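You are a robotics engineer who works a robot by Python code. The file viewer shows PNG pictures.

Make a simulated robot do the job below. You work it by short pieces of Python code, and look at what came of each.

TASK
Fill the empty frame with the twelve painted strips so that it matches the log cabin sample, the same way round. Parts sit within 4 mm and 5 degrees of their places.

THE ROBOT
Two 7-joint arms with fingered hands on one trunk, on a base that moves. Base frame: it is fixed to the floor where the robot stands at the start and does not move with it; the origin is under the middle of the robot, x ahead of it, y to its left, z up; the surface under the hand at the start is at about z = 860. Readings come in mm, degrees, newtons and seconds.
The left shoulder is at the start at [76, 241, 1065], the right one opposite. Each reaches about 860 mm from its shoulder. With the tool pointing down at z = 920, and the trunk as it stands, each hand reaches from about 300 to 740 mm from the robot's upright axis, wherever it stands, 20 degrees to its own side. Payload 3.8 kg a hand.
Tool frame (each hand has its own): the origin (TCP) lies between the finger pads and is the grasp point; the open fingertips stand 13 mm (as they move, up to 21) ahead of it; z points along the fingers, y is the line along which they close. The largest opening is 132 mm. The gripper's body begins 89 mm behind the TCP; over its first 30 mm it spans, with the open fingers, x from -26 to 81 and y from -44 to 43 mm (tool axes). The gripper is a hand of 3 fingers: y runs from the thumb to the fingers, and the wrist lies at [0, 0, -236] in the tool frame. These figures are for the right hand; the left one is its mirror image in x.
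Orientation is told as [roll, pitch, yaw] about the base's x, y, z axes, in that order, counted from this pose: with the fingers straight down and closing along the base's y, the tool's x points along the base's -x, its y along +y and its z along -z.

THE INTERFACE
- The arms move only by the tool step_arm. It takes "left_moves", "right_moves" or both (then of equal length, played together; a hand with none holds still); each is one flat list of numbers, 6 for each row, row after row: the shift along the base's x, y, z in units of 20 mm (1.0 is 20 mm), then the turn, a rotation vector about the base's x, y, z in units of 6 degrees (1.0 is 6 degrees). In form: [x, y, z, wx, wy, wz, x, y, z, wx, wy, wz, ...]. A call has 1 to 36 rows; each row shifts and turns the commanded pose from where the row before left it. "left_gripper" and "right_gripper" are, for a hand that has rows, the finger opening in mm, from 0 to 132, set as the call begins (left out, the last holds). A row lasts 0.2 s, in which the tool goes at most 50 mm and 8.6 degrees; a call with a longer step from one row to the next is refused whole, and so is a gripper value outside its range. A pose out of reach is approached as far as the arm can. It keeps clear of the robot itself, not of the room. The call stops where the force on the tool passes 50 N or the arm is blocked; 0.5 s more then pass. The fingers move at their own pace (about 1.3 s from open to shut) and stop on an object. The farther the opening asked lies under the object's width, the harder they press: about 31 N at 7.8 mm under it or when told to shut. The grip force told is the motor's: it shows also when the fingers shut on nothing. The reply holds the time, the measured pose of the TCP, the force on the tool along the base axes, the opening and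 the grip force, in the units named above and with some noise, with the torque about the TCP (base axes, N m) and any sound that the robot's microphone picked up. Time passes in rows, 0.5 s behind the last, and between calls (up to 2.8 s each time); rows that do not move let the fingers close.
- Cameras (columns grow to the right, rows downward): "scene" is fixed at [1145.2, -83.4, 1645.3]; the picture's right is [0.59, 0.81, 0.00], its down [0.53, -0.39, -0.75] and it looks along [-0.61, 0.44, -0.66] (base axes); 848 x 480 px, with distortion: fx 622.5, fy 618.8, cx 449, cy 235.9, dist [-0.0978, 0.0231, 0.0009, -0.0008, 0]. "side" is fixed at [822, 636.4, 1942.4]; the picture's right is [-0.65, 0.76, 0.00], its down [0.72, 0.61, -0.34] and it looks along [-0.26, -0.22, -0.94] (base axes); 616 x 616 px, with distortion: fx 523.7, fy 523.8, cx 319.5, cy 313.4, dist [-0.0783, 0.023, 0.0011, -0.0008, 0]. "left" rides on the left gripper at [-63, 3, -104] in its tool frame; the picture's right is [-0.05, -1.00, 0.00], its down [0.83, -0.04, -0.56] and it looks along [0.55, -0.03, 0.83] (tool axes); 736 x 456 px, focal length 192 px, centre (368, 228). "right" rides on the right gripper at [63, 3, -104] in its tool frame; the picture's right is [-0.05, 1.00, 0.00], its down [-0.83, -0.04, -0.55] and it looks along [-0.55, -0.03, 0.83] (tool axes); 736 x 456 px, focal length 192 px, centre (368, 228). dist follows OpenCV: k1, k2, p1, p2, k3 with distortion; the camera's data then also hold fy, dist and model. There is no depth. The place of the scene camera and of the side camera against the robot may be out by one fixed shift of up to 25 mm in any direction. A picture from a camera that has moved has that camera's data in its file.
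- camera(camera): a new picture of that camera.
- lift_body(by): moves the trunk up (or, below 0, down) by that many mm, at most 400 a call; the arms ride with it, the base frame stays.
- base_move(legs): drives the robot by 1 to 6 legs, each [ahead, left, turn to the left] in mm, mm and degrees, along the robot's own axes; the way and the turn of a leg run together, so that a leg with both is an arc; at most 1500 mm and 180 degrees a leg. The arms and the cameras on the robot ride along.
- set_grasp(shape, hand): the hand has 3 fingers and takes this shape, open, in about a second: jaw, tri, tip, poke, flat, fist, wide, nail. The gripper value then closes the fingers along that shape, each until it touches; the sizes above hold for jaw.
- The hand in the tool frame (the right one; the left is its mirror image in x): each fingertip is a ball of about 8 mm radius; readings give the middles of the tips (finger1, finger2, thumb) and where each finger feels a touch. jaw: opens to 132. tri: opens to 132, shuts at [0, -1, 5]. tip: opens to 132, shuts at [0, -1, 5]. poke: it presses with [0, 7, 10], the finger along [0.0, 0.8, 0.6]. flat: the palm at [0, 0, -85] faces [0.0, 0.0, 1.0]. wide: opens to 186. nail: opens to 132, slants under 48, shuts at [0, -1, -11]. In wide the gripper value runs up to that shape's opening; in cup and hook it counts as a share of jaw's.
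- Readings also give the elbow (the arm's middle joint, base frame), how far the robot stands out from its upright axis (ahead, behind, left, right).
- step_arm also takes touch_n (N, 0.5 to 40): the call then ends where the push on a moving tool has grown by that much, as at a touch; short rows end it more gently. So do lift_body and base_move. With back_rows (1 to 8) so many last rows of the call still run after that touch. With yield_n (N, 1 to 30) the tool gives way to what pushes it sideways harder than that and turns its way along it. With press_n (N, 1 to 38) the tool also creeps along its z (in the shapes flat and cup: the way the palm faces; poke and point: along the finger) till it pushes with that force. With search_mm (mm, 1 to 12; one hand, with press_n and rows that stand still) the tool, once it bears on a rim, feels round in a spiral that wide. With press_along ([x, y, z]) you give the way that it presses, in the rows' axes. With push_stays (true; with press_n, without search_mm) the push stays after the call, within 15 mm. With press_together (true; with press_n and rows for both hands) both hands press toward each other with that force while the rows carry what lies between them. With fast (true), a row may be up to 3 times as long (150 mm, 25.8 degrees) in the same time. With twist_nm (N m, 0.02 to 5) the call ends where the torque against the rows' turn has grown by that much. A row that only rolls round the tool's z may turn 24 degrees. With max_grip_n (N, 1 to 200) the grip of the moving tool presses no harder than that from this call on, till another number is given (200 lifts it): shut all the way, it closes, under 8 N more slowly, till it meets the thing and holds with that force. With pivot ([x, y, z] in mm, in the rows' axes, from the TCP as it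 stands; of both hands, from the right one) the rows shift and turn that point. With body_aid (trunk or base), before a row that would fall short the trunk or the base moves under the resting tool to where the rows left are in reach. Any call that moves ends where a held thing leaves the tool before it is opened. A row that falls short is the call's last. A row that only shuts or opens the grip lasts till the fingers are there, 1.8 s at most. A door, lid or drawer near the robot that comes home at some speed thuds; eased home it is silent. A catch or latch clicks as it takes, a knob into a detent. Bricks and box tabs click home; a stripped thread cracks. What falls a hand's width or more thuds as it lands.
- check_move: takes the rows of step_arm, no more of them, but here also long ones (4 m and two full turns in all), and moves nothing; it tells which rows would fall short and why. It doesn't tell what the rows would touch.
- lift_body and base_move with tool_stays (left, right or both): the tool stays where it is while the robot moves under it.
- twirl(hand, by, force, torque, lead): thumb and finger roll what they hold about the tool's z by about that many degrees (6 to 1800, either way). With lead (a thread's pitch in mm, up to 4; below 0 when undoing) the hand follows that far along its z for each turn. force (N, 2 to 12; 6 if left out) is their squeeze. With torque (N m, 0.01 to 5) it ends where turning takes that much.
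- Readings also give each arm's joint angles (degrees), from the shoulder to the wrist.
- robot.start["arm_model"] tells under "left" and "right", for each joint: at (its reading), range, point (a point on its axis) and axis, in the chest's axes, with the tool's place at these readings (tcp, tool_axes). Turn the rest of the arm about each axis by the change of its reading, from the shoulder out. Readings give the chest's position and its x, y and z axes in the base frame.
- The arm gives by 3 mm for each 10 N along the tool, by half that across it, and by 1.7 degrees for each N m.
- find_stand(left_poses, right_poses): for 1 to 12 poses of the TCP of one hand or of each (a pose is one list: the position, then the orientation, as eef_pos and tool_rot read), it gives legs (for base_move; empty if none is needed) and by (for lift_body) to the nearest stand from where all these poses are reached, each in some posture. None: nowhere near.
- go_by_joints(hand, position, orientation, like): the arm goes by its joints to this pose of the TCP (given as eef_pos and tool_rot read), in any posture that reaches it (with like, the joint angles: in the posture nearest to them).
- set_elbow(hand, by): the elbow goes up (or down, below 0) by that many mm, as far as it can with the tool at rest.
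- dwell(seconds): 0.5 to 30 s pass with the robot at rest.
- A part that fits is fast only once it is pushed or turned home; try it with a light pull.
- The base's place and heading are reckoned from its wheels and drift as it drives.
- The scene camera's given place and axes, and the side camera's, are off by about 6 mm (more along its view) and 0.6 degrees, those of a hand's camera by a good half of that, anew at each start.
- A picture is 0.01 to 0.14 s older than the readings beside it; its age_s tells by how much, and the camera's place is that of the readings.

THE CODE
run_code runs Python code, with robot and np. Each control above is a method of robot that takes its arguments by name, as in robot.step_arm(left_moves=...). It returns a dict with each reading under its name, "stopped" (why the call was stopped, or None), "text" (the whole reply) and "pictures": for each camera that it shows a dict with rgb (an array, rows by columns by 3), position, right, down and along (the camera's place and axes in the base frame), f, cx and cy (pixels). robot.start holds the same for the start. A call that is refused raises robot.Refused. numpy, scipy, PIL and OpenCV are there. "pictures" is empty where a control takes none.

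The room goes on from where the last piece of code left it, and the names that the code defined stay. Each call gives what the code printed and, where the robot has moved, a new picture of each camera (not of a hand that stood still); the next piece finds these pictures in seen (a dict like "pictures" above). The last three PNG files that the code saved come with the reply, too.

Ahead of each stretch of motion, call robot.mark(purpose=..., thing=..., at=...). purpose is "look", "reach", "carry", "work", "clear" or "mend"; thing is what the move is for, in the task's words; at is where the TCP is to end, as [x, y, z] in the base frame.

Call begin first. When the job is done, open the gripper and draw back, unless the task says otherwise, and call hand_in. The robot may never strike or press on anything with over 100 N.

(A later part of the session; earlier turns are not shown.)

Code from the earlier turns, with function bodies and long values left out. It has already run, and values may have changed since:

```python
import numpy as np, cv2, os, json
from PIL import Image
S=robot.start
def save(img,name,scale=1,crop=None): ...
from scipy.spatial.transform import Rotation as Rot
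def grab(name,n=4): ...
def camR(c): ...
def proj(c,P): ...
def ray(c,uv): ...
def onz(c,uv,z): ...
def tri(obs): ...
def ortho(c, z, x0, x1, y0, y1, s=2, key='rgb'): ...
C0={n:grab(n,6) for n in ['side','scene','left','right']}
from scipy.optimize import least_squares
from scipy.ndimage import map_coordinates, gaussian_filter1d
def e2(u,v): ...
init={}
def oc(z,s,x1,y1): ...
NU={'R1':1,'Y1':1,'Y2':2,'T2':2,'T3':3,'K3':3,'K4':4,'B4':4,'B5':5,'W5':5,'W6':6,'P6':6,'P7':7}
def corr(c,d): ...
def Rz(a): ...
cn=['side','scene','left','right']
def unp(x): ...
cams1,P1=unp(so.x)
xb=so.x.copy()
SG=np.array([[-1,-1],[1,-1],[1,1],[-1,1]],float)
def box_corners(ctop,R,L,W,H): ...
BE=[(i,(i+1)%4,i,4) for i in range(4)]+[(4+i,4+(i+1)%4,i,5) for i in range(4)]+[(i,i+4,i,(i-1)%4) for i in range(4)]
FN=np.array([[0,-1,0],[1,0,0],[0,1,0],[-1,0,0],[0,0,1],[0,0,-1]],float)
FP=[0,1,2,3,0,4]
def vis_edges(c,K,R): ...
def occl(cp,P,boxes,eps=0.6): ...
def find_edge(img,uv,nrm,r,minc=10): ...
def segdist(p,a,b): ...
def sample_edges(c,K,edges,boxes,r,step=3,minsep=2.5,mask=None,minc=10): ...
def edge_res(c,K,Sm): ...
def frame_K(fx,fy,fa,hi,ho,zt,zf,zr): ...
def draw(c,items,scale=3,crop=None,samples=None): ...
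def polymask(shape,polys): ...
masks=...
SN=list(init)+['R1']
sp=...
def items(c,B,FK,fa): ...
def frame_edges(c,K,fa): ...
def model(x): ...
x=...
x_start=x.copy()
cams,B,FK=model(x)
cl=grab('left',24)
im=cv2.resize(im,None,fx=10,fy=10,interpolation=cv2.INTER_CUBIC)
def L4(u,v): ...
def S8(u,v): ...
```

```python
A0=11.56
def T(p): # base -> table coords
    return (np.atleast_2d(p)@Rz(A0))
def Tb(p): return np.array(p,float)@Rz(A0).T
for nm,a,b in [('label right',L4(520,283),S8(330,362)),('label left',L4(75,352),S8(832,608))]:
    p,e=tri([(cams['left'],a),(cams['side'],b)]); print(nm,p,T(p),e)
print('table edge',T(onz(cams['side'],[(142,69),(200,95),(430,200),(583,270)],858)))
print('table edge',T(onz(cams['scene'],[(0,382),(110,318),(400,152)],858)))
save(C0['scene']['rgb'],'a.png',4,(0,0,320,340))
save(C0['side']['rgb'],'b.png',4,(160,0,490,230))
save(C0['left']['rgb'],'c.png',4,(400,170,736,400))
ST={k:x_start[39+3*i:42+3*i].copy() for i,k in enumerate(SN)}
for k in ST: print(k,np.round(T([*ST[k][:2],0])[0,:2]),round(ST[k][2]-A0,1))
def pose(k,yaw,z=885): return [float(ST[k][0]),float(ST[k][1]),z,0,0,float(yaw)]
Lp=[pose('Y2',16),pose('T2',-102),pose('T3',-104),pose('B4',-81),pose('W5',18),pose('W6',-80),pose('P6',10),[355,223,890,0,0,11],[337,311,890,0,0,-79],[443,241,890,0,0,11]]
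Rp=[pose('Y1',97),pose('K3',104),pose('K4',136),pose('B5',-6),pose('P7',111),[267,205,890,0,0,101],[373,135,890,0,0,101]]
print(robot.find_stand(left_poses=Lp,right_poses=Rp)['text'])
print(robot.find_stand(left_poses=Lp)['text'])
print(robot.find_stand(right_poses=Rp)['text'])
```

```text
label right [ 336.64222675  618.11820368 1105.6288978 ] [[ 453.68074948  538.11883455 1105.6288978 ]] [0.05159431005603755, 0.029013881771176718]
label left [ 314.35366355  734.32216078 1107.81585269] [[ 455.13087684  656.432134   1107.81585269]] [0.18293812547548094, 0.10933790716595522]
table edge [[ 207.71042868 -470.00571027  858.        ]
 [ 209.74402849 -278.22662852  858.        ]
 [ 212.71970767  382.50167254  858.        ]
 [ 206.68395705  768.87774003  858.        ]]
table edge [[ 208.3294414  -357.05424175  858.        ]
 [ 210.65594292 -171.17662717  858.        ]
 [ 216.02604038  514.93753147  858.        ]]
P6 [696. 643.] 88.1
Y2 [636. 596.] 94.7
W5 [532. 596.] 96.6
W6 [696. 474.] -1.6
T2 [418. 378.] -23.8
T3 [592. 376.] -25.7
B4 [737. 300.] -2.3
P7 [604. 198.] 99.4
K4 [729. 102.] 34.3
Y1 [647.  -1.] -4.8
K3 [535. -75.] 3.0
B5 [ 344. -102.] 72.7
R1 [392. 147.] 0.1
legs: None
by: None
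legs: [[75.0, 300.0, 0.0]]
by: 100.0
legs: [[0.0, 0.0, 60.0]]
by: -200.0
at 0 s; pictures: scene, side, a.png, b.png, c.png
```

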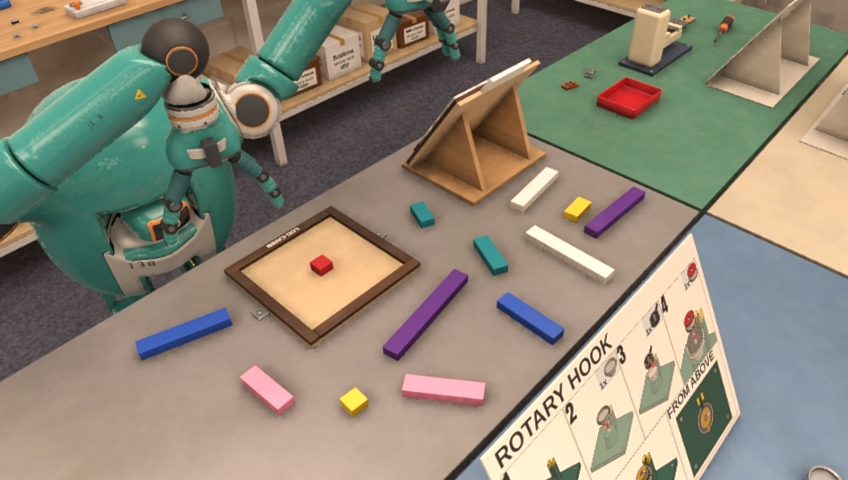

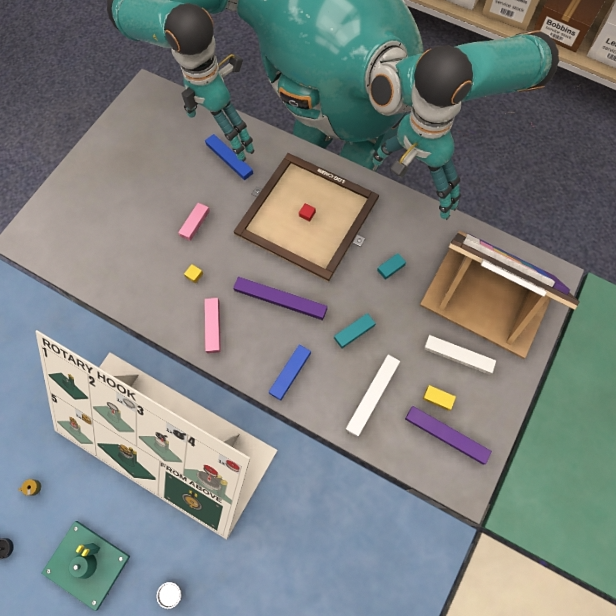

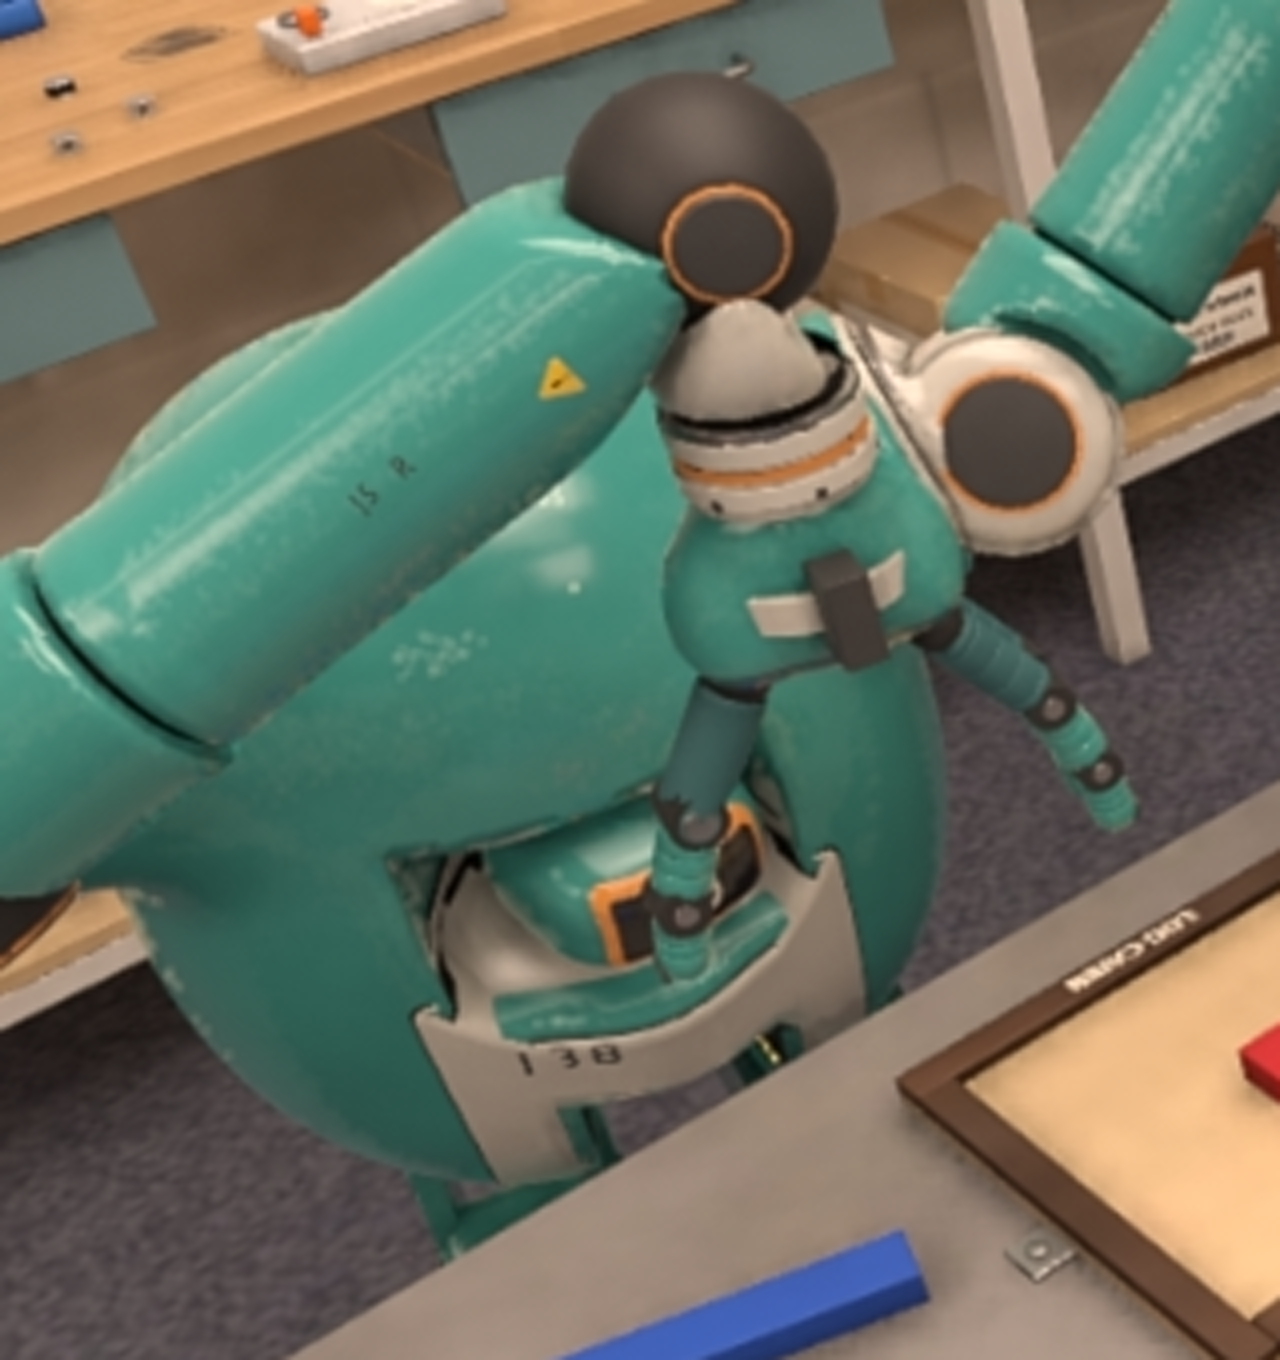

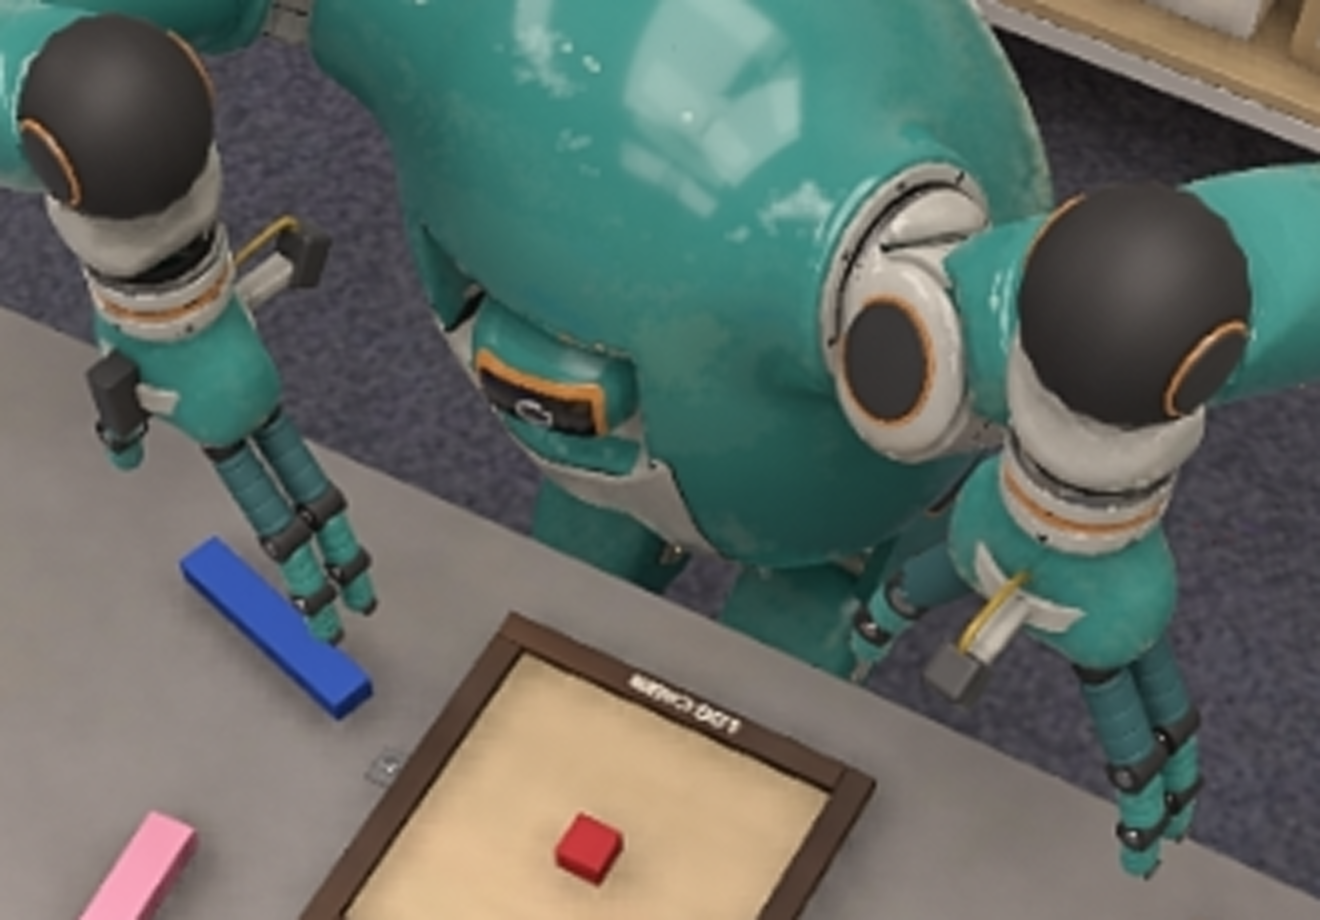

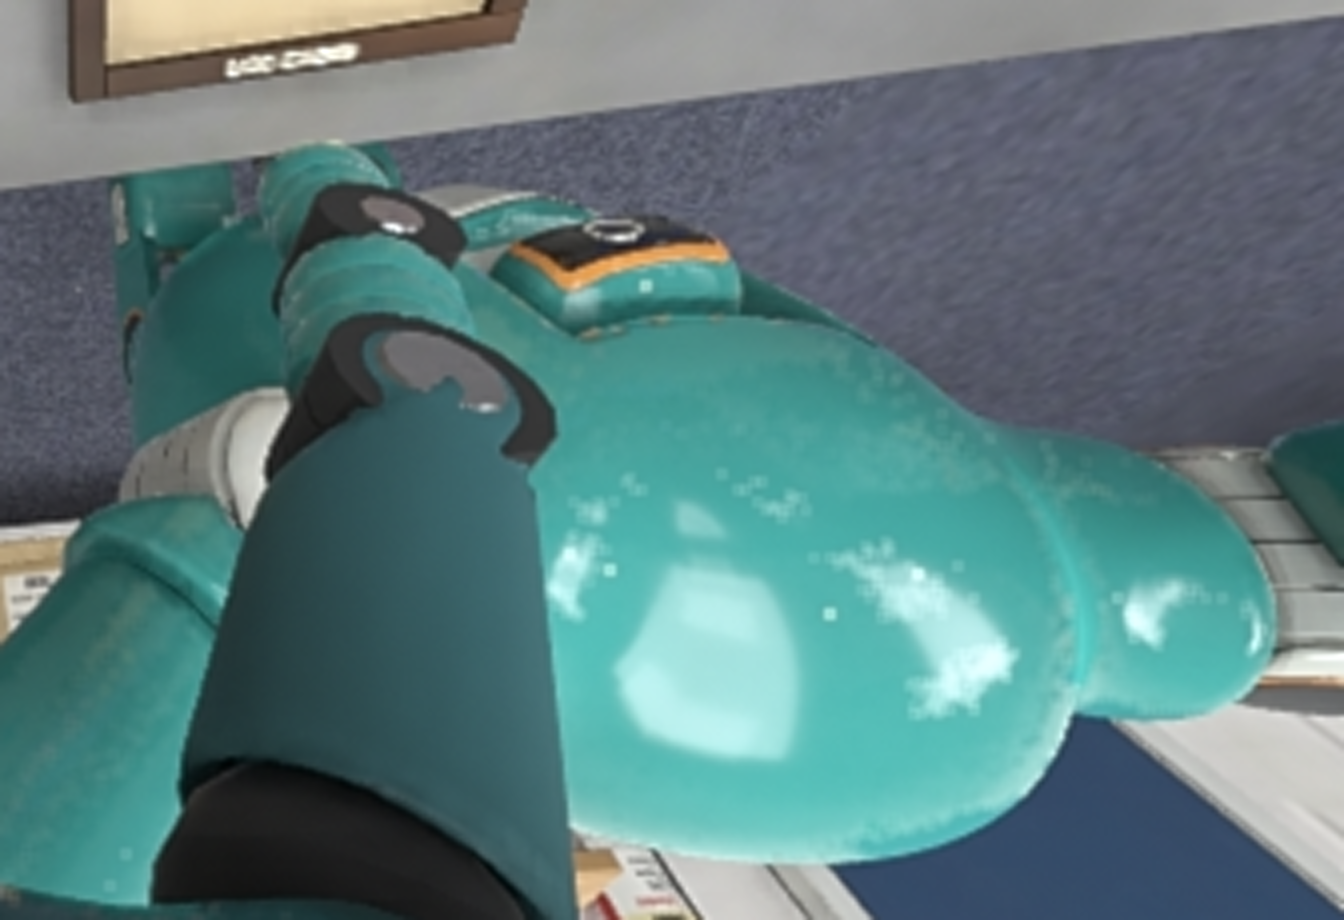

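```python
q=lambda u,v,x0,y0:(x0+(u+.5)/4-.5,y0+(v+.5)/4-.5)
print('logo',tri([(cams['side'],q(535,412,160,0)),(cams['left'],q(612,230,400,170))]))
print('plate corner',tri([(cams['side'],q(660,463,160,0)),(cams['scene'],q(828,850,0,0))]))
print('display corner',tri([(cams['side'],q(480,352,160,0)),(cams['scene'],q(592,888,0,0)),(cams['left'],q(715,238,400,170))]))
print('plate front', onz(cams['left'],[q(470,187,400,170)],860),onz(cams['left'],[q(470,187,400,170)],900),onz(cams['left'],[q(470,187,400,170)],820))
print('wrist',proj(cams['side'],[[334.4,447.4,1194.2+236],[434,66.7,1119+236]]), q(1135,300,160,0),q(115,113,160,0))
AM=S['arm_model']
def fk(h,qq):
    m=AM[h]; R=np.eye(3); t=np.zeros(3); P=[]
    for i in range(7):
        p=np.array(m['point'][i]); a=np.array(m['axis'][i]); a=a/np.linalg.norm(a)
        P.append(R@p+t)
        th=np.radians(qq[i]-m['at'][i]); Kx=np.array([[0,-a[2],a[1]],[a[2],0,-a[0]],[-a[1],a[0],0]])
        Ri=np.eye(3)+np.sin(th)*Kx+(1-np.cos(th))*Kx@Kx
        t=R@(p-Ri@p)+t; R=R@Ri
    return R@np.array(m['tcp'])+t, R@np.array(m['tool_axes']).T, np.array(P)
Rc=np.array(S['chest axes']).T; pc=np.array(S['chest position'])
for h in('left','right'):
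    p,R,P=fk(h,S[h+'_joint angles']); print(h,Rc@p+pc,np.round(Rc@R,2),np.round(P@Rc.T+pc))
    print(np.linalg.norm(P[3]-P[1]),np.linalg.norm(P[5]-P[3]))
    best=max((np.linalg.norm(fk(h,[*S[h+'_joint angles'][:3],e,0,0,0])[2][5]-P[1]),e) for e in range(2,60,2)); print(best)
print(robot.check_move(left_moves=[(553-334)/20,(769-447)/20,(885-1194)/20,0,0,0])['text'])
print(robot.check_move(left_moves=[(662-334)/20,(442-447)/20,(885-1194)/20,0,0,0])['text'])
print(robot.check_move(right_moves=[(634-434)/20,(128-67)/20,(885-1119)/20,0,0,0])['text'])
```

```text
logo (array([180.36831697,  30.66292189, 945.56833694]), [0.24255320767726066, 0.2540530403541014])
plate corner (array([144.49812727,  98.31515084, 920.47335102]), [0.1280764467751392, 0.16325673845911257])
display corner (array([186.10855211,  -5.55256543, 970.69088952]), [1.399606959975408, 2.892950260784397, 4.130076074803669])
plate front [[156.74813009  42.89250293 860.        ]] [[178.73239628  80.14306852 900.        ]] [[134.76386391   5.64193735 820.        ]]
wrist [[441.77838536  73.23771947]
 [186.94052251  25.5760258 ]] (443.375, 74.625) (188.375, 27.875)
left [ 335.03170935  447.93011012 1195.60324884] [[-1.  0. -0.]
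 [ 0.  1. -0.]
 [ 0. -0. -1.]] [[  59.  175. 1065.]
 [  77.  241. 1065.]
 [  68.  314. 1128.]
 [  75.  477. 1287.]
 [ 155.  483. 1346.]
 [ 335.  448. 1432.]
 [ 335.  448. 1377.]]
323.6748524827527 299.0848671881946
(np.float64(622.7344940124332), 10)
right [ 434.68642812   67.83051955 1119.1220863 ] [[-1.  0. -0.]
 [ 0.  1.  0.]
 [ 0.  0. -1.]] [[  59. -173. 1065.]
 [  87. -232. 1090.]
 [ 176. -228. 1126.]
 [ 380. -194. 1220.]
 [ 417. -115. 1269.]
 [ 435.   68. 1355.]
 [ 435.   68. 1300.]]
323.7429357140926 299.070913647833
(np.float64(622.7827966196081), 10)
left hand would fall short: row 1 (row 1: the arm is stretched; short by 162.0 mm and 0.0 degrees; no clear posture reaches the last pose from here; it does with the base 141.0 mm ahead and 141.0 to the left; with body_aid the robot looks for a place from which the rows are in reach)
left fingertips at the last pose, as now bent (base frame): [[566.0, 843.0, 882.0], [542.0, 843.0, 882.0], [554.0, 694.0, 883.0]]
left hand would fall short: row 1 (row 1: joint 2 at its end (1 is at the shoulder); short by 87.0 mm and 0.0 degrees; another posture of the arm reaches the last pose; with body_aid the robot looks for a place from which the rows are in reach)
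left fingertips at the last pose, as now bent (base frame): [[675.0, 516.0, 882.0], [651.0, 516.0, 882.0], [663.0, 367.0, 883.0]]
right hand would fall short: row 1 (row 1: the arm is stretched; short by 57.0 mm and 0.0 degrees; no clear posture reaches the last pose from here; it does with the base 100.0 mm ahead and 0.0 to the left; it does with the tool turned by [21.0, -21.0, 0.0] degrees about the base axes; with body_aid the robot looks for a place from which the rows are in reach)
right fingertips at the last pose, as now bent (base frame): [[622.0, 202.0, 880.0], [646.0, 202.0, 880.0], [634.0, 53.0, 881.0]]
at 0 s; pictures: scene, side
```

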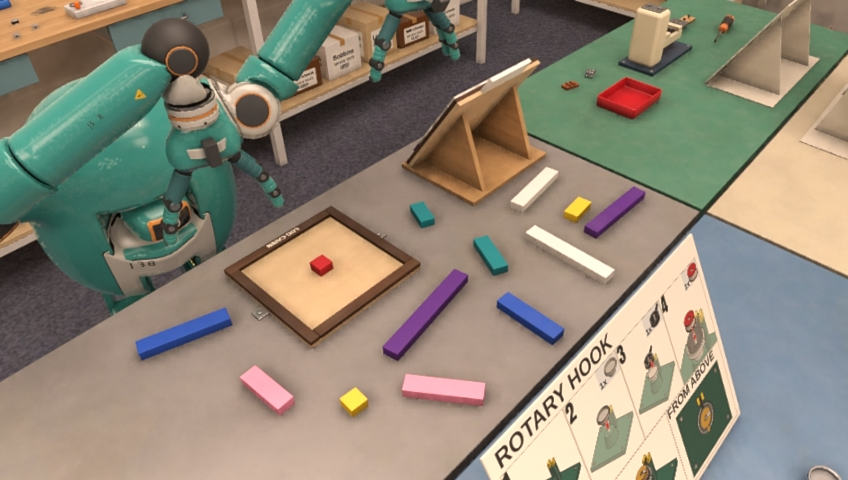

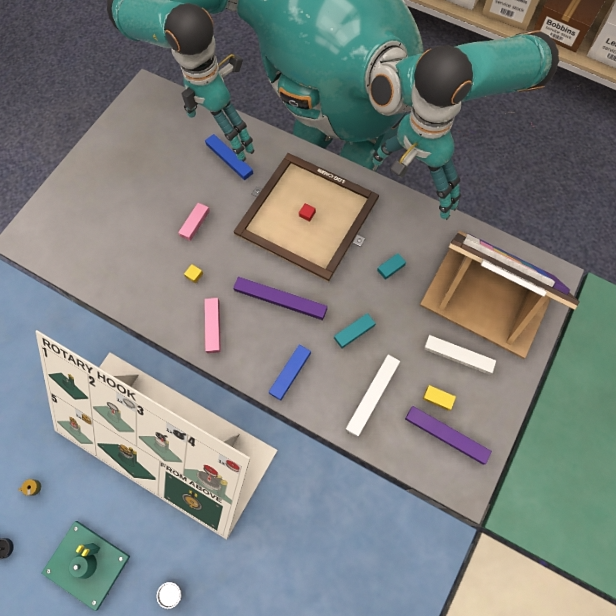

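```python
import time
R0=np.diag([-1.,1,-1])
def toolR(rpy): return Rot.from_euler('xyz',rpy,degrees=True).as_matrix()@R0
def chk(h,pos,rv):
    d=(np.array(pos)-S[h+'_eef_pos'])/20
    return robot.check_move(**{h+'_moves':[*map(float,d),*[float(v)/6 for v in rv]]})['text'].split('\n')[0]
sh=np.array([77,241,1065.])
t0=time.time()
for el in (0,20,45,70):
    e=np.radians(el); d=np.array([np.cos(e),0,np.sin(e)])
    for ext in (20,45,70,95):
        pos=sh+d*(622+236+ext)
        t=chk('left',pos,[0,-(90+el),0])
        print(el,ext,t[t.find('short by'):t.find('with body_aid')])
print(time.time()-t0)
```

```text
0 20 short by 181.0 mm and 24.0 degrees; the last pose is in reach with the trunk moved by -50.0 mm; 
0 45 short by 212.0 mm and 28.0 degrees; no clear posture reaches the last pose from here; it does with the base 100.0 mm ahead and 0.0 to the left; 
0 70 short by 244.0 mm and 31.0 degrees; no clear posture reaches the last pose from here; it does with the base 100.0 mm ahead and 0.0 to the left and the trunk moved by -150.0; 
0 95 short by 275.0 mm and 34.0 degrees; no clear posture reaches the last pose from here; it does with the base 200.0 mm ahead and 0.0 to the left; 
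20 20 short by 156.0 mm and 27.0 degrees; no clear posture reaches the last pose from here; it does with the base 100.0 mm ahead and 0.0 to the left; 
20 45 short by 190.0 mm and 31.0 degrees; no clear posture reaches the last pose from here; it does with the base 100.0 mm ahead and 0.0 to the left; 
20 70 short by 227.0 mm and 37.0 degrees; no clear posture reaches the last pose from here; it does with the base 200.0 mm ahead and 0.0 to the left; 
20 95 short by 268.0 mm and 42.0 degrees; no clear posture reaches the last pose from here; it does with the base 200.0 mm ahead and 0.0 to the left; 
45 20 short by 138.0 mm and 28.0 degrees; another posture of the arm reaches the last pose; 
45 45 short by 178.0 mm and 36.0 degrees; the last pose is in reach with the trunk moved by 50.0 mm; 
45 70 short by 224.0 mm and 43.0 degrees; no clear posture reaches the last pose from here; it does with the base 200.0 mm ahead and 0.0 to the left; 
45 95 short by 271.0 mm and 50.0 degrees; no clear posture reaches the last pose from here; it does with the base 200.0 mm ahead and 0.0 to the left; 
70 20 short by 142.0 mm and 31.0 degrees; another posture of the arm reaches the last pose; 
70 45 short by 192.0 mm and 41.0 degrees; the last pose is in reach with the trunk moved by 100.0 mm; 
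70 70 short by 248.0 mm and 52.0 degrees; the last pose is in reach with the trunk moved by 50.0 mm; 
70 95 short by 316.0 mm and 63.0 degrees; the last pose is in reach with the trunk moved by 100.0 mm; 
10.962384939193726
at 0 s; pictures: scene, side
```

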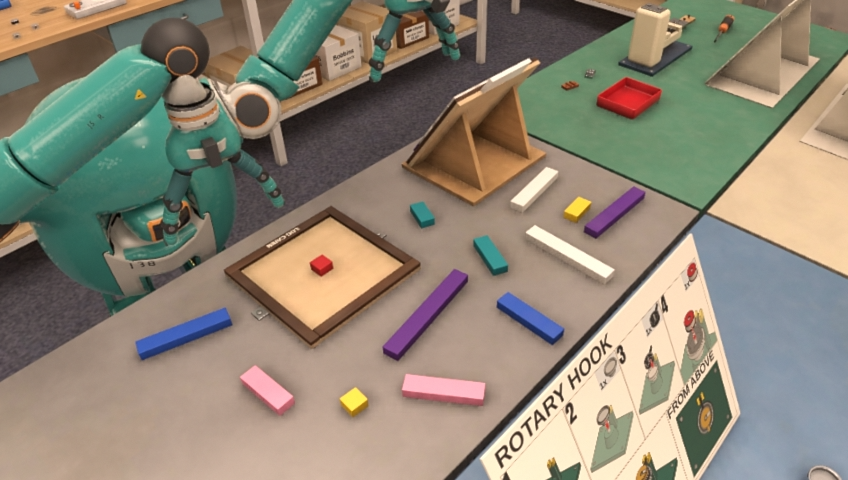

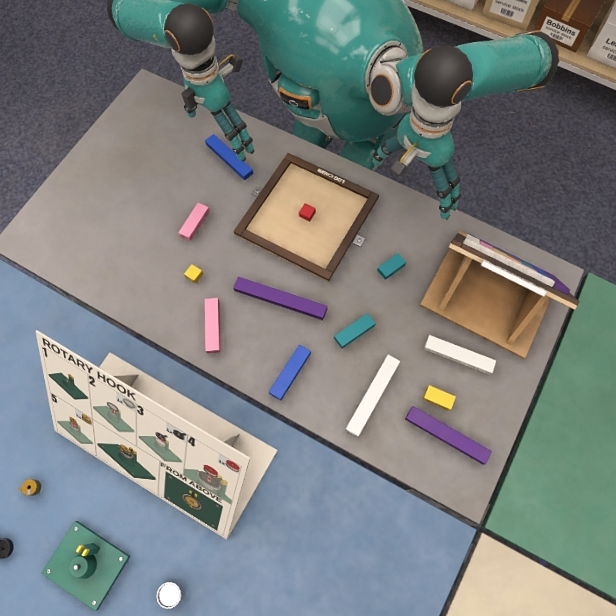

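```python
def axrot(a,th):
    a=np.asarray(a,float); a=a/np.linalg.norm(a); Kx=np.array([[0,-a[2],a[1]],[a[2],0,-a[0]],[-a[1],a[0],0]])
    return np.eye(3)+np.sin(th)*Kx+(1-np.cos(th))*Kx@Kx
def fk2(h,qq):
    m=AM[h]; R=np.eye(3); t=np.zeros(3); P=[];Ax=[]
    for i in range(7):
        p=np.array(m['point'][i]); a=np.array(m['axis'][i]); P.append(R@p+t); Ax.append(R@a)
        Ri=axrot(a,np.radians(qq[i]-m['at'][i])); t=R@(p-Ri@p)+t; R=R@Ri
    return R@np.array(m['tcp'])+t, R@np.array(m['tool_axes']).T, np.array(P),np.array(Ax)
def ik(h,p,R,q0,elb=None,n=60):
    """chest axes; elb = wanted elbow point (soft)"""
    q=np.array(q0,float); rg=np.array(AM[h]['range'])
    for it in range(n):
        t,Rt,P,Ax=fk2(h,q)
        e=np.r_[p-t,Rot.from_matrix(R@Rt.T).as_rotvec()*200]
        J=np.r_[np.cross(Ax,t-P).T,Ax.T*200]
        Ji=J.T@np.linalg.inv(J@J.T+25*np.eye(6)); dq=Ji@e
        if elb is not None and it<n-12:
            Je=np.zeros((3,7)); Je[:,:3]=np.cross(Ax[:3],P[3]-P[:3]).T
            N=np.eye(7)-np.linalg.pinv(J)@J; JN=Je@N
            dq+=N@(JN.T@np.linalg.solve(JN@JN.T+4000*np.eye(3),(elb-P[3])))*0.6
        dq=np.degrees(dq); dq*=min(1,15/np.abs(dq).max())
        q=np.clip(q+dq,rg[:,0],rg[:,1])
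        if np.abs(dq).max()<0.02: break
    t,Rt,P,Ax=fk2(h,q)
    return q,np.linalg.norm(np.r_[p-t,Rot.from_matrix(R@Rt.T).as_rotvec()*200]),P
# sample stand as points, table coords
sp_=[]
for s in np.linspace(0,1,14):
    for v in np.linspace(474,726,14):
        sp_.append([262+s*167,v,866+s*208]); sp_.append([262+s*167-21,v,866+s*208+17] if .08<s<.93 and 490<v<710 else [262+s*167-11,v,866+s*208+9])
for v in np.linspace(538,657,8): sp_+= [[455,v,1107],[447,v,1113],[440,v,1092]]
SP=np.array(sp_)
def sd3(P,a,b):
    d=b-a; t=np.clip(((P-a)@d)/(d@d),0,1); return np.linalg.norm(P-(a+t[:,None]*d),axis=1).min()
def evalpose(h,stand,pt,yaw,sw):
    u0,v0,hd,lift=stand; Rw=Rz(hd)@Rc; pw=np.array([u0,v0,lift])+Rz(hd)@pc
    p=(np.array(pt)-pw)@Rw; R=Rw.T@Rz(yaw)@R0
    sg=1 if h=='left' else -1
    shw=pw+Rw@np.array([36,sg*238,20]); wr=np.array(pt)+[0,0,236]; d=wr-shw; D=np.linalg.norm(d); d/=D
    side=np.cross([0,0,1],d)*sg; side/=np.linalg.norm(side); up=np.cross(d,side)*sg
    el=(shw+wr)/2+np.sqrt(max(311**2-D*D/4,400))*(np.cos(np.radians(sw))*side+np.sin(np.radians(sw))*up)
    az=np.degrees(np.arctan2(*(wr-el)[[1,0]]))
    q7=((yaw-az-85+180)%360-180) if h=='left' else -((yaw-az+85+180)%360-180)
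    q0=[130,50,sg*50,70,-sg*90,sg*90,q7] if h=='right' else [130,50,60,70,-100,90,q7]
    q,e,P=ik(h,p,R,q0,(el-pw)@Rw)
    Pw=P@Rw.T+pw
    cl=min(sd3(SP,Pw[1],Pw[3])-55,sd3(SP,Pw[3],Pw[5])-50,sd3(SP,Pw[5],Pw[5]-[0,0,150])-48)
    return dict(q=np.round(q),err=round(e,1),D=round(D),clear=round(cl),elbow=np.round(Pw[3]))
TS={k:np.r_[T([*ST[k][:2],0])[0,:2],ST[k][2]-A0] for k in ST}
for stand in [(10,140,-25,100)]:
    for k in ['Y1','Y2','T2','T3','K3','K4','B4','B5','W5','W6','P6','P7']:
        for sw in(30,60):
            print(k,sw,evalpose('left',stand,[*TS[k][:2],885],90,sw))
    for pt in [(302,147),(392,237),(392,57),(482,132)]:
        print(pt,evalpose('left',stand,[*pt,890],90,30))
    for k in ['K3','B5','R1']:
        print('right',k,evalpose('right',stand,[*TS[k][:2],885],-90,30))
```

```text
Y1 30 {'q': array([ 119.,   43., -104.,   63.,  -69.,   70.,   65.]), 'err': np.float64(0.0), 'D': 566, 'clear': 182, 'elbow': array([ 503.,  244., 1214.])}
Y1 60 {'q': array([ 132.,   35., -135.,   62.,  -39.,   57.,   55.]), 'err': np.float64(0.0), 'D': 566, 'clear': 216, 'elbow': array([ 480.,  201., 1266.])}
Y2 30 {'q': array([  1., 106.,  -4.,  71., -65.,  67.,   4.]), 'err': np.float64(0.0), 'D': 530, 'clear': 26, 'elbow': array([ 357.,  590., 1228.])}
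Y2 60 {'q': array([ 60., 110., -70.,  75., -60.,  62.,   2.]), 'err': np.float64(0.0), 'D': 530, 'clear': 38, 'elbow': array([ 366.,  579., 1248.])}
T2 30 {'q': array([-66.,  97.,  68., 139., -97.,  63.,  70.]), 'err': np.float64(0.1), 'D': 245, 'clear': 35, 'elbow': array([ 301.,  616., 1260.])}
T2 60 {'q': array([ 88.,  10.,  91., 128.,  90., 115., 172.]), 'err': np.float64(340.7), 'D': 245, 'clear': 7, 'elbow': array([ 440.,  192., 1013.])}
T3 30 {'q': array([ 120.,  104., -117.,  108.,  -82.,   62.,   49.]), 'err': np.float64(0.0), 'D': 413, 'clear': 58, 'elbow': array([ 394.,  554., 1257.])}
T3 60 {'q': array([ 147.,  101., -147.,  107.,  -79.,   57.,   47.]), 'err': np.float64(0.2), 'D': 413, 'clear': 74, 'elbow': array([ 399.,  542., 1279.])}
K3 30 {'q': array([ 124.,   36., -104.,   76.,  -72.,   67.,   86.]), 'err': np.float64(0.0), 'D': 532, 'clear': 206, 'elbow': array([ 488.,  200., 1230.])}
K3 60 {'q': array([ 139.,   27., -133.,   75.,  -43.,   51.,   74.]), 'err': np.float64(0.0), 'D': 532, 'clear': 236, 'elbow': array([ 448.,  154., 1293.])}
K4 30 {'q': array([ 115.,   51., -103.,   52.,  -67.,   72.,   47.]), 'err': np.float64(0.0), 'D': 588, 'clear': 152, 'elbow': array([ 511.,  292., 1201.])}
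K4 60 {'q': array([ 126.,   44., -136.,   51.,  -38.,   62.,   38.]), 'err': np.float64(0.0), 'D': 588, 'clear': 186, 'elbow': array([ 501.,  254., 1242.])}
B4 30 {'q': array([ 110.,   77., -103.,   67.,  -69.,   69.,   34.]), 'err': np.float64(0.0), 'D': 555, 'clear': 88, 'elbow': array([ 488.,  435., 1218.])}
B4 60 {'q': array([ 130.,   68., -145.,   66.,  -40.,   55.,   23.]), 'err': np.float64(0.0), 'D': 555, 'clear': 144, 'elbow': array([ 493.,  383., 1273.])}
B5 30 {'q': array([ 130.,   25., -103.,   99.,  -78.,   63.,  120.]), 'err': np.float64(0.0), 'D': 455, 'clear': 231, 'elbow': array([ 454.,  143., 1253.])}
B5 60 {'q': array([ 149.,   16., -125.,   98.,  -52.,   41.,  108.]), 'err': np.float64(0.0), 'D': 455, 'clear': 242, 'elbow': array([ 386.,  104., 1335.])}
W5 30 {'q': array([-65.,  91.,  61.,  95., -75.,  61.,  14.]), 'err': np.float64(0.0), 'D': 445, 'clear': -4, 'elbow': array([ 268.,  632., 1257.])}
W5 60 {'q': array([-66.,  91.,  61.,  95., -75.,  61.,  14.]), 'err': np.float64(0.1), 'D': 445, 'clear': -4, 'elbow': array([ 268.,  632., 1258.])}
W6 30 {'q': array([ 96.,  97., -94.,  73., -69.,  67.,  19.]), 'err': np.float64(0.0), 'D': 536, 'clear': 48, 'elbow': array([ 423.,  536., 1226.])}
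W6 60 {'q': array([ 133.,   91., -147.,   72.,  -51.,   56.,   11.]), 'err': np.float64(0.1), 'D': 536, 'clear': 90, 'elbow': array([ 439.,  501., 1272.])}
P6 30 {'q': array([ 71.,  94., -74.,  39., -61.,  75., -15.]), 'err': np.float64(0.0), 'D': 606, 'clear': 13, 'elbow': array([ 421.,  545., 1184.])}
P6 60 {'q': array([ 100.,   92., -126.,   38.,  -35.,   68.,  -21.]), 'err': np.float64(0.0), 'D': 606, 'clear': 38, 'elbow': array([ 437.,  523., 1210.])}
P7 30 {'q': array([ 122.,   78., -112.,  102.,  -79.,   62.,   69.]), 'err': np.float64(0.0), 'D': 440, 'clear': 115, 'elbow': array([ 481.,  435., 1256.])}
P7 60 {'q': array([ 144.,   66., -147.,  101.,  -60.,   44.,   60.]), 'err': np.float64(0.3), 'D': 440, 'clear': 179, 'elbow': array([ 474.,  373., 1327.])}
(302, 147) {'q': array([ 132.,   57., -114.,  144., -105.,   59.,  146.]), 'err': np.float64(62.9), 'D': 216, 'clear': 178, 'elbow': array([ 496.,  315., 1287.])}
(392, 237) {'q': array([ 135.,   89., -129.,  144., -103.,   59.,  108.]), 'err': np.float64(36.0), 'D': 229, 'clear': 114, 'elbow': array([ 444.,  486., 1285.])}
(392, 57) {'q': array([ 130.,   53., -109.,  126.,  -89.,   60.,  121.]), 'err': np.float64(0.0), 'D': 339, 'clear': 182, 'elbow': array([ 498.,  293., 1276.])}
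(482, 132) {'q': array([ 128.,   71., -113.,  122.,  -87.,   60.,   98.]), 'err': np.float64(0.0), 'D': 355, 'clear': 141, 'elbow': array([ 490.,  392., 1274.])}
right K3 {'q': array([ 124.,   27., -103.,   67.,  110.,  -69.,   37.]), 'err': np.float64(0.0), 'D': 555, 'clear': 511, 'elbow': array([ 293., -220., 1220.])}
right B5 {'q': array([ 129.,   52., -109.,  121.,   93.,  -60.,   67.]), 'err': np.float64(0.0), 'D': 364, 'clear': 528, 'elbow': array([ 215., -327., 1270.])}
right R1 {'q': array([133.,  10., -99.,  90., 104., -64.,  78.]), 'err': np.float64(0.0), 'D': 485, 'clear': 279, 'elbow': array([ 310., -112., 1246.])}
at 0 s; pictures: none, as the robot has not moved
```

```python
def show(h,stand,k,pt,yaw,sws=(15,40,65)):
    s=f"{h[0]} {k}:"
    for sw in sws:
        r=evalpose(h,stand,pt,yaw,sw); s+=f" | D{r['D']} e{r['err']:.0f} cl{r['clear']} q{r['q'].astype(int).tolist()} ez{int(r['elbow'][2])}"
    print(s)
for lift in (0,100):
    s1=(20,170,9,lift); s2=(20,230,-12,lift)
    print('lift',lift)
    for k in['Y2','T2','T3']: show('left',s1,k,[*TS[k][:2],885],90)
    for k in['Y1','K3','K4']: show('right',s1,k,[*TS[k][:2],885],-90)
    show('right',s1,'plK3',[392,87,892],-90); show('left',s1,'plT3',[362,147,892],90)
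    for k in['B4','W5','W6','P6','P7']: show('left',s2,k,[*TS[k][:2],875],90)
    show('right',s2,'B5',[*TS['B5'][:2],875],-90);show('left',s2,'plP7',[302,147,900],90);show('left',s2,'plP6',[407,237,880],90)
```

```text
lift 0
l Y2: | D601 e0 cl-39 q[116, 56, -87, 45, -77, 89, 5] ez1122 | D601 e0 cl-18 q[126, 54, -115, 45, -55, 80, 1] ez1158 | D601 e0 cl-1 q[134, 48, -143, 45, -30, 73, -6] ez1184
l T2: | D359 e0 cl17 q[123, 69, -87, 122, -78, 80, 69] ez1167 | D359 e0 cl40 q[151, 64, -123, 122, -67, 59, 62] ez1266 | D359 e1 cl49 q[168, 50, -147, 121, -48, 41, 47] ez1333
l T3: | D531 e0 cl-3 q[122, 49, -87, 76, -77, 85, 43] ez1143 | D531 e0 cl42 q[137, 47, -115, 76, -57, 70, 37] ez1208 | D531 e0 cl76 q[149, 37, -141, 76, -33, 59, 24] ez1255
r Y1: | D513 e0 cl475 q[118, 69, -88, 82, 103, -84, 47] ez1146 | D513 e0 cl475 q[139, 64, -124, 82, 122, -68, 40] ez1216 | D513 e0 cl475 q[150, 55, -147, 81, 141, -58, 30] ez1258
r K3: | D400 e0 cl508 q[117, 92, -89, 112, 102, -81, 53] ez1162 | D400 e0 cl511 q[161, 82, -147, 111, 115, -61, 46] ez1255 | D400 e0 cl511 q[161, 82, -147, 111, 115, -61, 46] ez1255
r K4: | D611 e0 cl422 q[119, 39, -86, 39, 102, -90, 34] ez1117 | D611 e0 cl419 q[127, 38, -111, 39, 124, -82, 31] ez1147 | D611 e0 cl411 q[134, 34, -137, 38, 149, -76, 24] ez1169
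r plK3: | D293 e0 cl339 q[125, 72, -85, 137, 103, -79, 99] ez1177 | D293 e0 cl339 q[157, 67, -124, 136, 110, -57, 92] ez1283 | D293 e14 cl341 q[170, 56, -143, 135, 122, -42, 82] ez1334
l plT3: | D407 e0 cl41 q[130, 30, -81, 111, -78, 81, 100] ez1166 | D407 e0 cl143 q[149, 30, -101, 111, -63, 61, 92] ez1259 | D407 e0 cl224 q[167, 23, -120, 111, -40, 44, 75] ez1326
l B4: | D606 e0 cl-17 q[118, 44, -86, 42, -78, 88, 35] ez1115 | D606 e0 cl11 q[126, 43, -113, 42, -56, 80, 32] ez1148 | D606 e0 cl40 q[133, 38, -139, 42, -31, 73, 24] ez1173
l W5: | D411 e0 cl-35 q[-5, 111, 25, 104, -74, 78, 33] ez1165 | D411 e0 cl-13 q[13, 128, -7, 105, -57, 61, 24] ez1241 | D411 e0 cl2 q[4, 147, -16, 104, -32, 47, 6] ez1297
l W6: | D548 e0 cl-30 q[113, 74, -87, 70, -77, 85, 32] ez1133 | D548 e0 cl21 q[133, 70, -124, 69, -57, 71, 26] ez1192 | D548 e0 cl47 q[143, 63, -147, 69, -40, 63, 18] ez1225
l P6: | D581 e0 cl-39 q[106, 83, -84, 55, -76, 86, 7] ez1124 | D581 e0 cl-4 q[127, 80, -124, 54, -56, 76, 3] ez1168 | D581 e0 cl17 q[136, 75, -147, 54, -39, 70, -3] ez1192
l P7: | D519 e0 cl-6 q[121, 48, -87, 80, -78, 83, 69] ez1140 | D519 e0 cl55 q[138, 45, -115, 80, -59, 68, 63] ez1209 | D519 e0 cl109 q[150, 36, -140, 80, -34, 56, 50] ez1259
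r B5: | D306 e0 cl510 q[119, 93, -89, 134, 100, -79, 53] ez1166 | D306 e0 cl514 q[166, 82, -147, 132, 107, -57, 47] ez1265 | D306 e0 cl514 q[166, 82, -147, 132, 107, -57, 47] ez1265
l plP7: | D341 e0 cl48 q[130, 38, -79, 127, -77, 81, 128] ez1178 | D341 e0 cl123 q[152, 38, -100, 127, -65, 59, 120] ez1279 | D341 e4 cl161 q[170, 31, -119, 126, -47, 41, 104] ez1347
l plP6: | D334 e0 cl-3 q[124, 60, -85, 128, -79, 79, 105] ez1167 | D334 e0 cl96 q[150, 56, -116, 128, -69, 57, 99] ez1269 | D334 e0 cl156 q[169, 43, -140, 127, -49, 37, 82] ez1343
lift 100
l Y2: | D602 e0 cl-11 q[106, 53, -85, 44, -80, 80, 5] ez1169 | D602 e0 cl10 q[116, 51, -113, 44, -57, 71, 2] ez1203 | D602 e0 cl26 q[124, 46, -140, 44, -32, 64, -6] ez1228
l T2: | D360 e0 cl24 q[111, 65, -90, 122, -93, 73, 72] ez1210 | D360 e0 cl44 q[137, 59, -123, 121, -83, 51, 71] ez1307 | D360 e0 cl48 q[154, 44, -147, 120, -65, 29, 61] ez1375
l T3: | D532 e0 cl19 q[112, 46, -89, 76, -83, 76, 44] ez1189 | D532 e0 cl65 q[127, 43, -116, 75, -63, 61, 39] ez1253 | D532 e0 cl101 q[139, 34, -141, 75, -37, 49, 26] ez1299
r Y1: | D514 e0 cl475 q[106, 65, -86, 81, 96, -76, 48] ez1192 | D514 e0 cl475 q[126, 62, -120, 81, 115, -60, 43] ez1261 | D514 e0 cl475 q[139, 52, -147, 80, 140, -47, 31] ez1308
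r K3: | D401 e0 cl511 q[95, 87, -79, 112, 91, -73, 56] ez1207 | D401 e0 cl511 q[138, 81, -135, 111, 103, -52, 53] ez1298 | D401 e0 cl511 q[146, 76, -147, 111, 109, -45, 50] ez1324
r K4: | D612 e0 cl423 q[111, 36, -86, 37, 100, -81, 33] ez1164 | D612 e0 cl421 q[118, 35, -111, 37, 123, -73, 30] ez1192 | D612 e0 cl414 q[124, 31, -137, 37, 148, -67, 24] ez1212
r plK3: | D293 e0 cl339 q[112, 67, -92, 136, 84, -73, 103] ez1217 | D293 e0 cl339 q[140, 60, -125, 136, 89, -50, 105] ez1321 | D293 e0 cl339 q[158, 44, -147, 135, 97, -26, 103] ez1394
l plT3: | D406 e0 cl81 q[122, 26, -90, 111, -90, 74, 102] ez1210 | D406 e0 cl181 q[140, 22, -108, 111, -76, 53, 99] ez1302 | D406 e0 cl250 q[157, 13, -124, 110, -53, 33, 86] ez1368
l B4: | D608 e0 cl33 q[109, 41, -86, 40, -80, 79, 34] ez1161 | D608 e0 cl60 q[117, 39, -112, 40, -57, 71, 31] ez1191 | D608 e0 cl85 q[123, 34, -138, 40, -32, 65, 24] ez1213
l W5: | D415 e0 cl-23 q[39, 100, -28, 106, -87, 72, 36] ez1200 | D415 e0 cl-1 q[145, 101, -147, 107, -79, 55, 34] ez1276 | D415 e0 cl-1 q[145, 101, -147, 107, -79, 55, 34] ez1276
l W6: | D550 e0 cl12 q[100, 70, -83, 68, -82, 76, 32] ez1180 | D550 e0 cl60 q[119, 67, -118, 68, -62, 62, 28] ez1237 | D550 e0 cl90 q[132, 59, -147, 68, -37, 52, 17] ez1276
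l P6: | D584 e0 cl-2 q[90, 78, -75, 53, -79, 78, 7] ez1170 | D584 e0 cl33 q[109, 77, -113, 53, -58, 67, 3] ez1213 | D584 e0 cl60 q[123, 71, -146, 52, -32, 59, -6] ez1243
l P7: | D522 e0 cl48 q[112, 45, -90, 79, -85, 75, 70] ez1186 | D522 e0 cl107 q[128, 41, -116, 79, -65, 59, 65] ez1253 | D522 e0 cl154 q[140, 32, -140, 78, -38, 46, 52] ez1301
r B5: | D311 e0 cl528 q[96, 87, -82, 132, 83, -72, 57] ez1206 | D311 e0 cl528 q[141, 79, -137, 131, 88, -49, 59] ez1307 | D311 e0 cl528 q[148, 74, -147, 131, 90, -42, 59] ez1332
l plP7: | D338 e0 cl98 q[122, 33, -91, 127, -92, 74, 132] ez1220 | D338 e0 cl174 q[142, 29, -109, 126, -83, 51, 131] ez1321 | D338 e0 cl218 q[161, 19, -125, 126, -67, 28, 122] ez1393
l plP6: | D337 e0 cl42 q[114, 55, -92, 127, -95, 73, 109] ez1208 | D337 e0 cl129 q[137, 49, -120, 126, -87, 50, 109] ez1308 | D337 e0 cl174 q[154, 35, -141, 126, -73, 27, 103] ez1378
at 0 s; pictures: none, as the robot has not moved
```

```python
def clr(sh,wr,sw,sg,tool=np.array([0,0,-1.])):
    d=wr-sh; D=np.linalg.norm(d); d=d/D
    if D>620 or D<250: return -99,D
    a=(324**2-299**2+D*D)/(2*D); r=np.sqrt(324**2-a*a)
    side=np.cross([0,0,1],d)*sg; side/=np.linalg.norm(side); up=np.cross(d,side)*sg
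    el=sh+a*d+r*(np.cos(np.radians(sw))*side+np.sin(np.radians(sw))*up)
    return min(sd3(SP,sh,el)-52,sd3(SP,el,wr)-40,sd3(SP,wr,wr+tool*150)-38),D
for k in('W5','Y2','P6'):
    wr=np.r_[TS[k][:2],858+8+8+236]
    print(k)
    for us in(65,150,200):
        for sg,sws in((1,(40,65)),(-1,(10,40))):
            for sw in sws:
                print(us,'L' if sg>0 else 'R',sw,[ (vs,int(clr(np.array([us,vs,1190.]),wr,sw,sg)[0])) for vs in range(100,720,60)])
```

```text
W5
65 L 40 [(100, -99), (160, -99), (220, -15), (280, -7), (340, -3), (400, 0), (460, 4), (520, 8), (580, 11), (640, 14), (700, 15)]
65 L 65 [(100, -99), (160, -99), (220, -7), (280, 2), (340, 9), (400, 12), (460, 15), (520, 18), (580, 19), (640, 21), (700, 21)]
65 R 10 [(100, -99), (160, -99), (220, -7), (280, 1), (340, 4), (400, 3), (460, 0), (520, -5), (580, -11), (640, -17), (700, -19)]
65 R 40 [(100, -99), (160, -99), (220, -2), (280, 8), (340, 14), (400, 16), (460, 16), (520, 14), (580, 12), (640, 9), (700, 6)]
150 L 40 [(100, -99), (160, -7), (220, -2), (280, 1), (340, 5), (400, 9), (460, 13), (520, 17), (580, 22), (640, 26), (700, 29)]
150 L 65 [(100, -99), (160, 4), (220, 11), (280, 15), (340, 19), (400, 22), (460, 25), (520, 27), (580, 29), (640, 30), (700, 31)]
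150 R 10 [(100, -99), (160, 15), (220, 23), (280, 26), (340, 26), (400, 24), (460, 19), (520, 12), (580, 3), (640, -6), (700, -15)]
150 R 40 [(100, -99), (160, 16), (220, 26), (280, 30), (340, 32), (400, 32), (460, 30), (520, 28), (580, 24), (640, 20), (700, 15)]
200 L 40 [(100, -7), (160, -1), (220, 2), (280, 5), (340, 8), (400, 13), (460, 17), (520, 22), (580, 27), (640, 32), (700, 35)]
200 L 65 [(100, 2), (160, 12), (220, 16), (280, 20), (340, 23), (400, 26), (460, 28), (520, 31), (580, 33), (640, 34), (700, 35)]
200 R 10 [(100, 17), (160, 29), (220, 34), (280, 36), (340, 36), (400, 34), (460, 30), (520, 22), (580, 11), (640, 0), (700, -11)]
200 R 40 [(100, 17), (160, 30), (220, 35), (280, 36), (340, 36), (400, 36), (460, 35), (520, 33), (580, 30), (640, 25), (700, 20)]
Y2
65 L 40 [(100, -99), (160, -99), (220, -99), (280, -99), (340, -99), (400, 8), (460, 20), (520, 27), (580, 31), (640, 33), (700, 33)]
65 L 65 [(100, -99), (160, -99), (220, -99), (280, -99), (340, -99), (400, 19), (460, 36), (520, 44), (580, 49), (640, 49), (700, 45)]
65 R 10 [(100, -99), (160, -99), (220, -99), (280, -99), (340, -99), (400, 16), (460, 20), (520, 14), (580, 4), (640, -4), (700, -5)]
65 R 40 [(100, -99), (160, -99), (220, -99), (280, -99), (340, -99), (400, 23), (460, 33), (520, 34), (580, 32), (640, 29), (700, 24)]
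150 L 40 [(100, -99), (160, -99), (220, 23), (280, 27), (340, 38), (400, 47), (460, 55), (520, 63), (580, 71), (640, 78), (700, 84)]
150 L 65 [(100, -99), (160, -99), (220, 31), (280, 48), (340, 64), (400, 74), (460, 81), (520, 87), (580, 92), (640, 94), (700, 95)]
150 R 10 [(100, -99), (160, -99), (220, 48), (280, 77), (340, 83), (400, 81), (460, 75), (520, 64), (580, 49), (640, 31), (700, 12)]
150 R 40 [(100, -99), (160, -99), (220, 47), (280, 78), (340, 86), (400, 89), (460, 87), (520, 82), (580, 75), (640, 67), (700, 59)]
200 L 40 [(100, -99), (160, -99), (220, 32), (280, 43), (340, 52), (400, 61), (460, 70), (520, 79), (580, 89), (640, 98), (700, 105)]
200 L 65 [(100, -99), (160, -99), (220, 58), (280, 72), (340, 82), (400, 90), (460, 97), (520, 103), (580, 108), (640, 111), (700, 113)]
200 R 10 [(100, -99), (160, -99), (220, 97), (280, 106), (340, 108), (400, 104), (460, 87), (520, 74), (580, 65), (640, 50), (700, 28)]
200 R 40 [(100, -99), (160, -99), (220, 96), (280, 106), (340, 110), (400, 111), (460, 108), (520, 102), (580, 94), (640, 84), (700, 74)]
P6
65 L 40 [(100, -99), (160, -99), (220, -99), (280, -99), (340, -99), (400, -99), (460, -99), (520, -99), (580, -99), (640, -99), (700, -99)]
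65 L 65 [(100, -99), (160, -99), (220, -99), (280, -99), (340, -99), (400, -99), (460, -99), (520, -99), (580, -99), (640, -99), (700, -99)]
65 R 10 [(100, -99), (160, -99), (220, -99), (280, -99), (340, -99), (400, -99), (460, -99), (520, -99), (580, -99), (640, -99), (700, -99)]
65 R 40 [(100, -99), (160, -99), (220, -99), (280, -99), (340, -99), (400, -99), (460, -99), (520, -99), (580, -99), (640, -99), (700, -99)]
150 L 40 [(100, -99), (160, -99), (220, -99), (280, -99), (340, -99), (400, 32), (460, 48), (520, 60), (580, 76), (640, 91), (700, 98)]
150 L 65 [(100, -99), (160, -99), (220, -99), (280, -99), (340, -99), (400, 51), (460, 73), (520, 86), (580, 95), (640, 102), (700, 107)]
150 R 10 [(100, -99), (160, -99), (220, -99), (280, -99), (340, -99), (400, 34), (460, 38), (520, 38), (580, 30), (640, 18), (700, 11)]
150 R 40 [(100, -99), (160, -99), (220, -99), (280, -99), (340, -99), (400, 55), (460, 68), (520, 70), (580, 70), (640, 72), (700, 68)]
200 L 40 [(100, -99), (160, -99), (220, -99), (280, -99), (340, 47), (400, 62), (460, 74), (520, 89), (580, 96), (640, 107), (700, 107)]
200 L 65 [(100, -99), (160, -99), (220, -99), (280, -99), (340, 74), (400, 94), (460, 108), (520, 114), (580, 116), (640, 117), (700, 125)]
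200 R 10 [(100, -99), (160, -99), (220, -99), (280, -99), (340, 68), (400, 65), (460, 55), (520, 48), (580, 46), (640, 33), (700, 23)]
200 R 40 [(100, -99), (160, -99), (220, -99), (280, -99), (340, 88), (400, 93), (460, 94), (520, 88), (580, 84), (640, 85), (700, 87)]
at 0 s; pictures: none, as the robot has not moved
```

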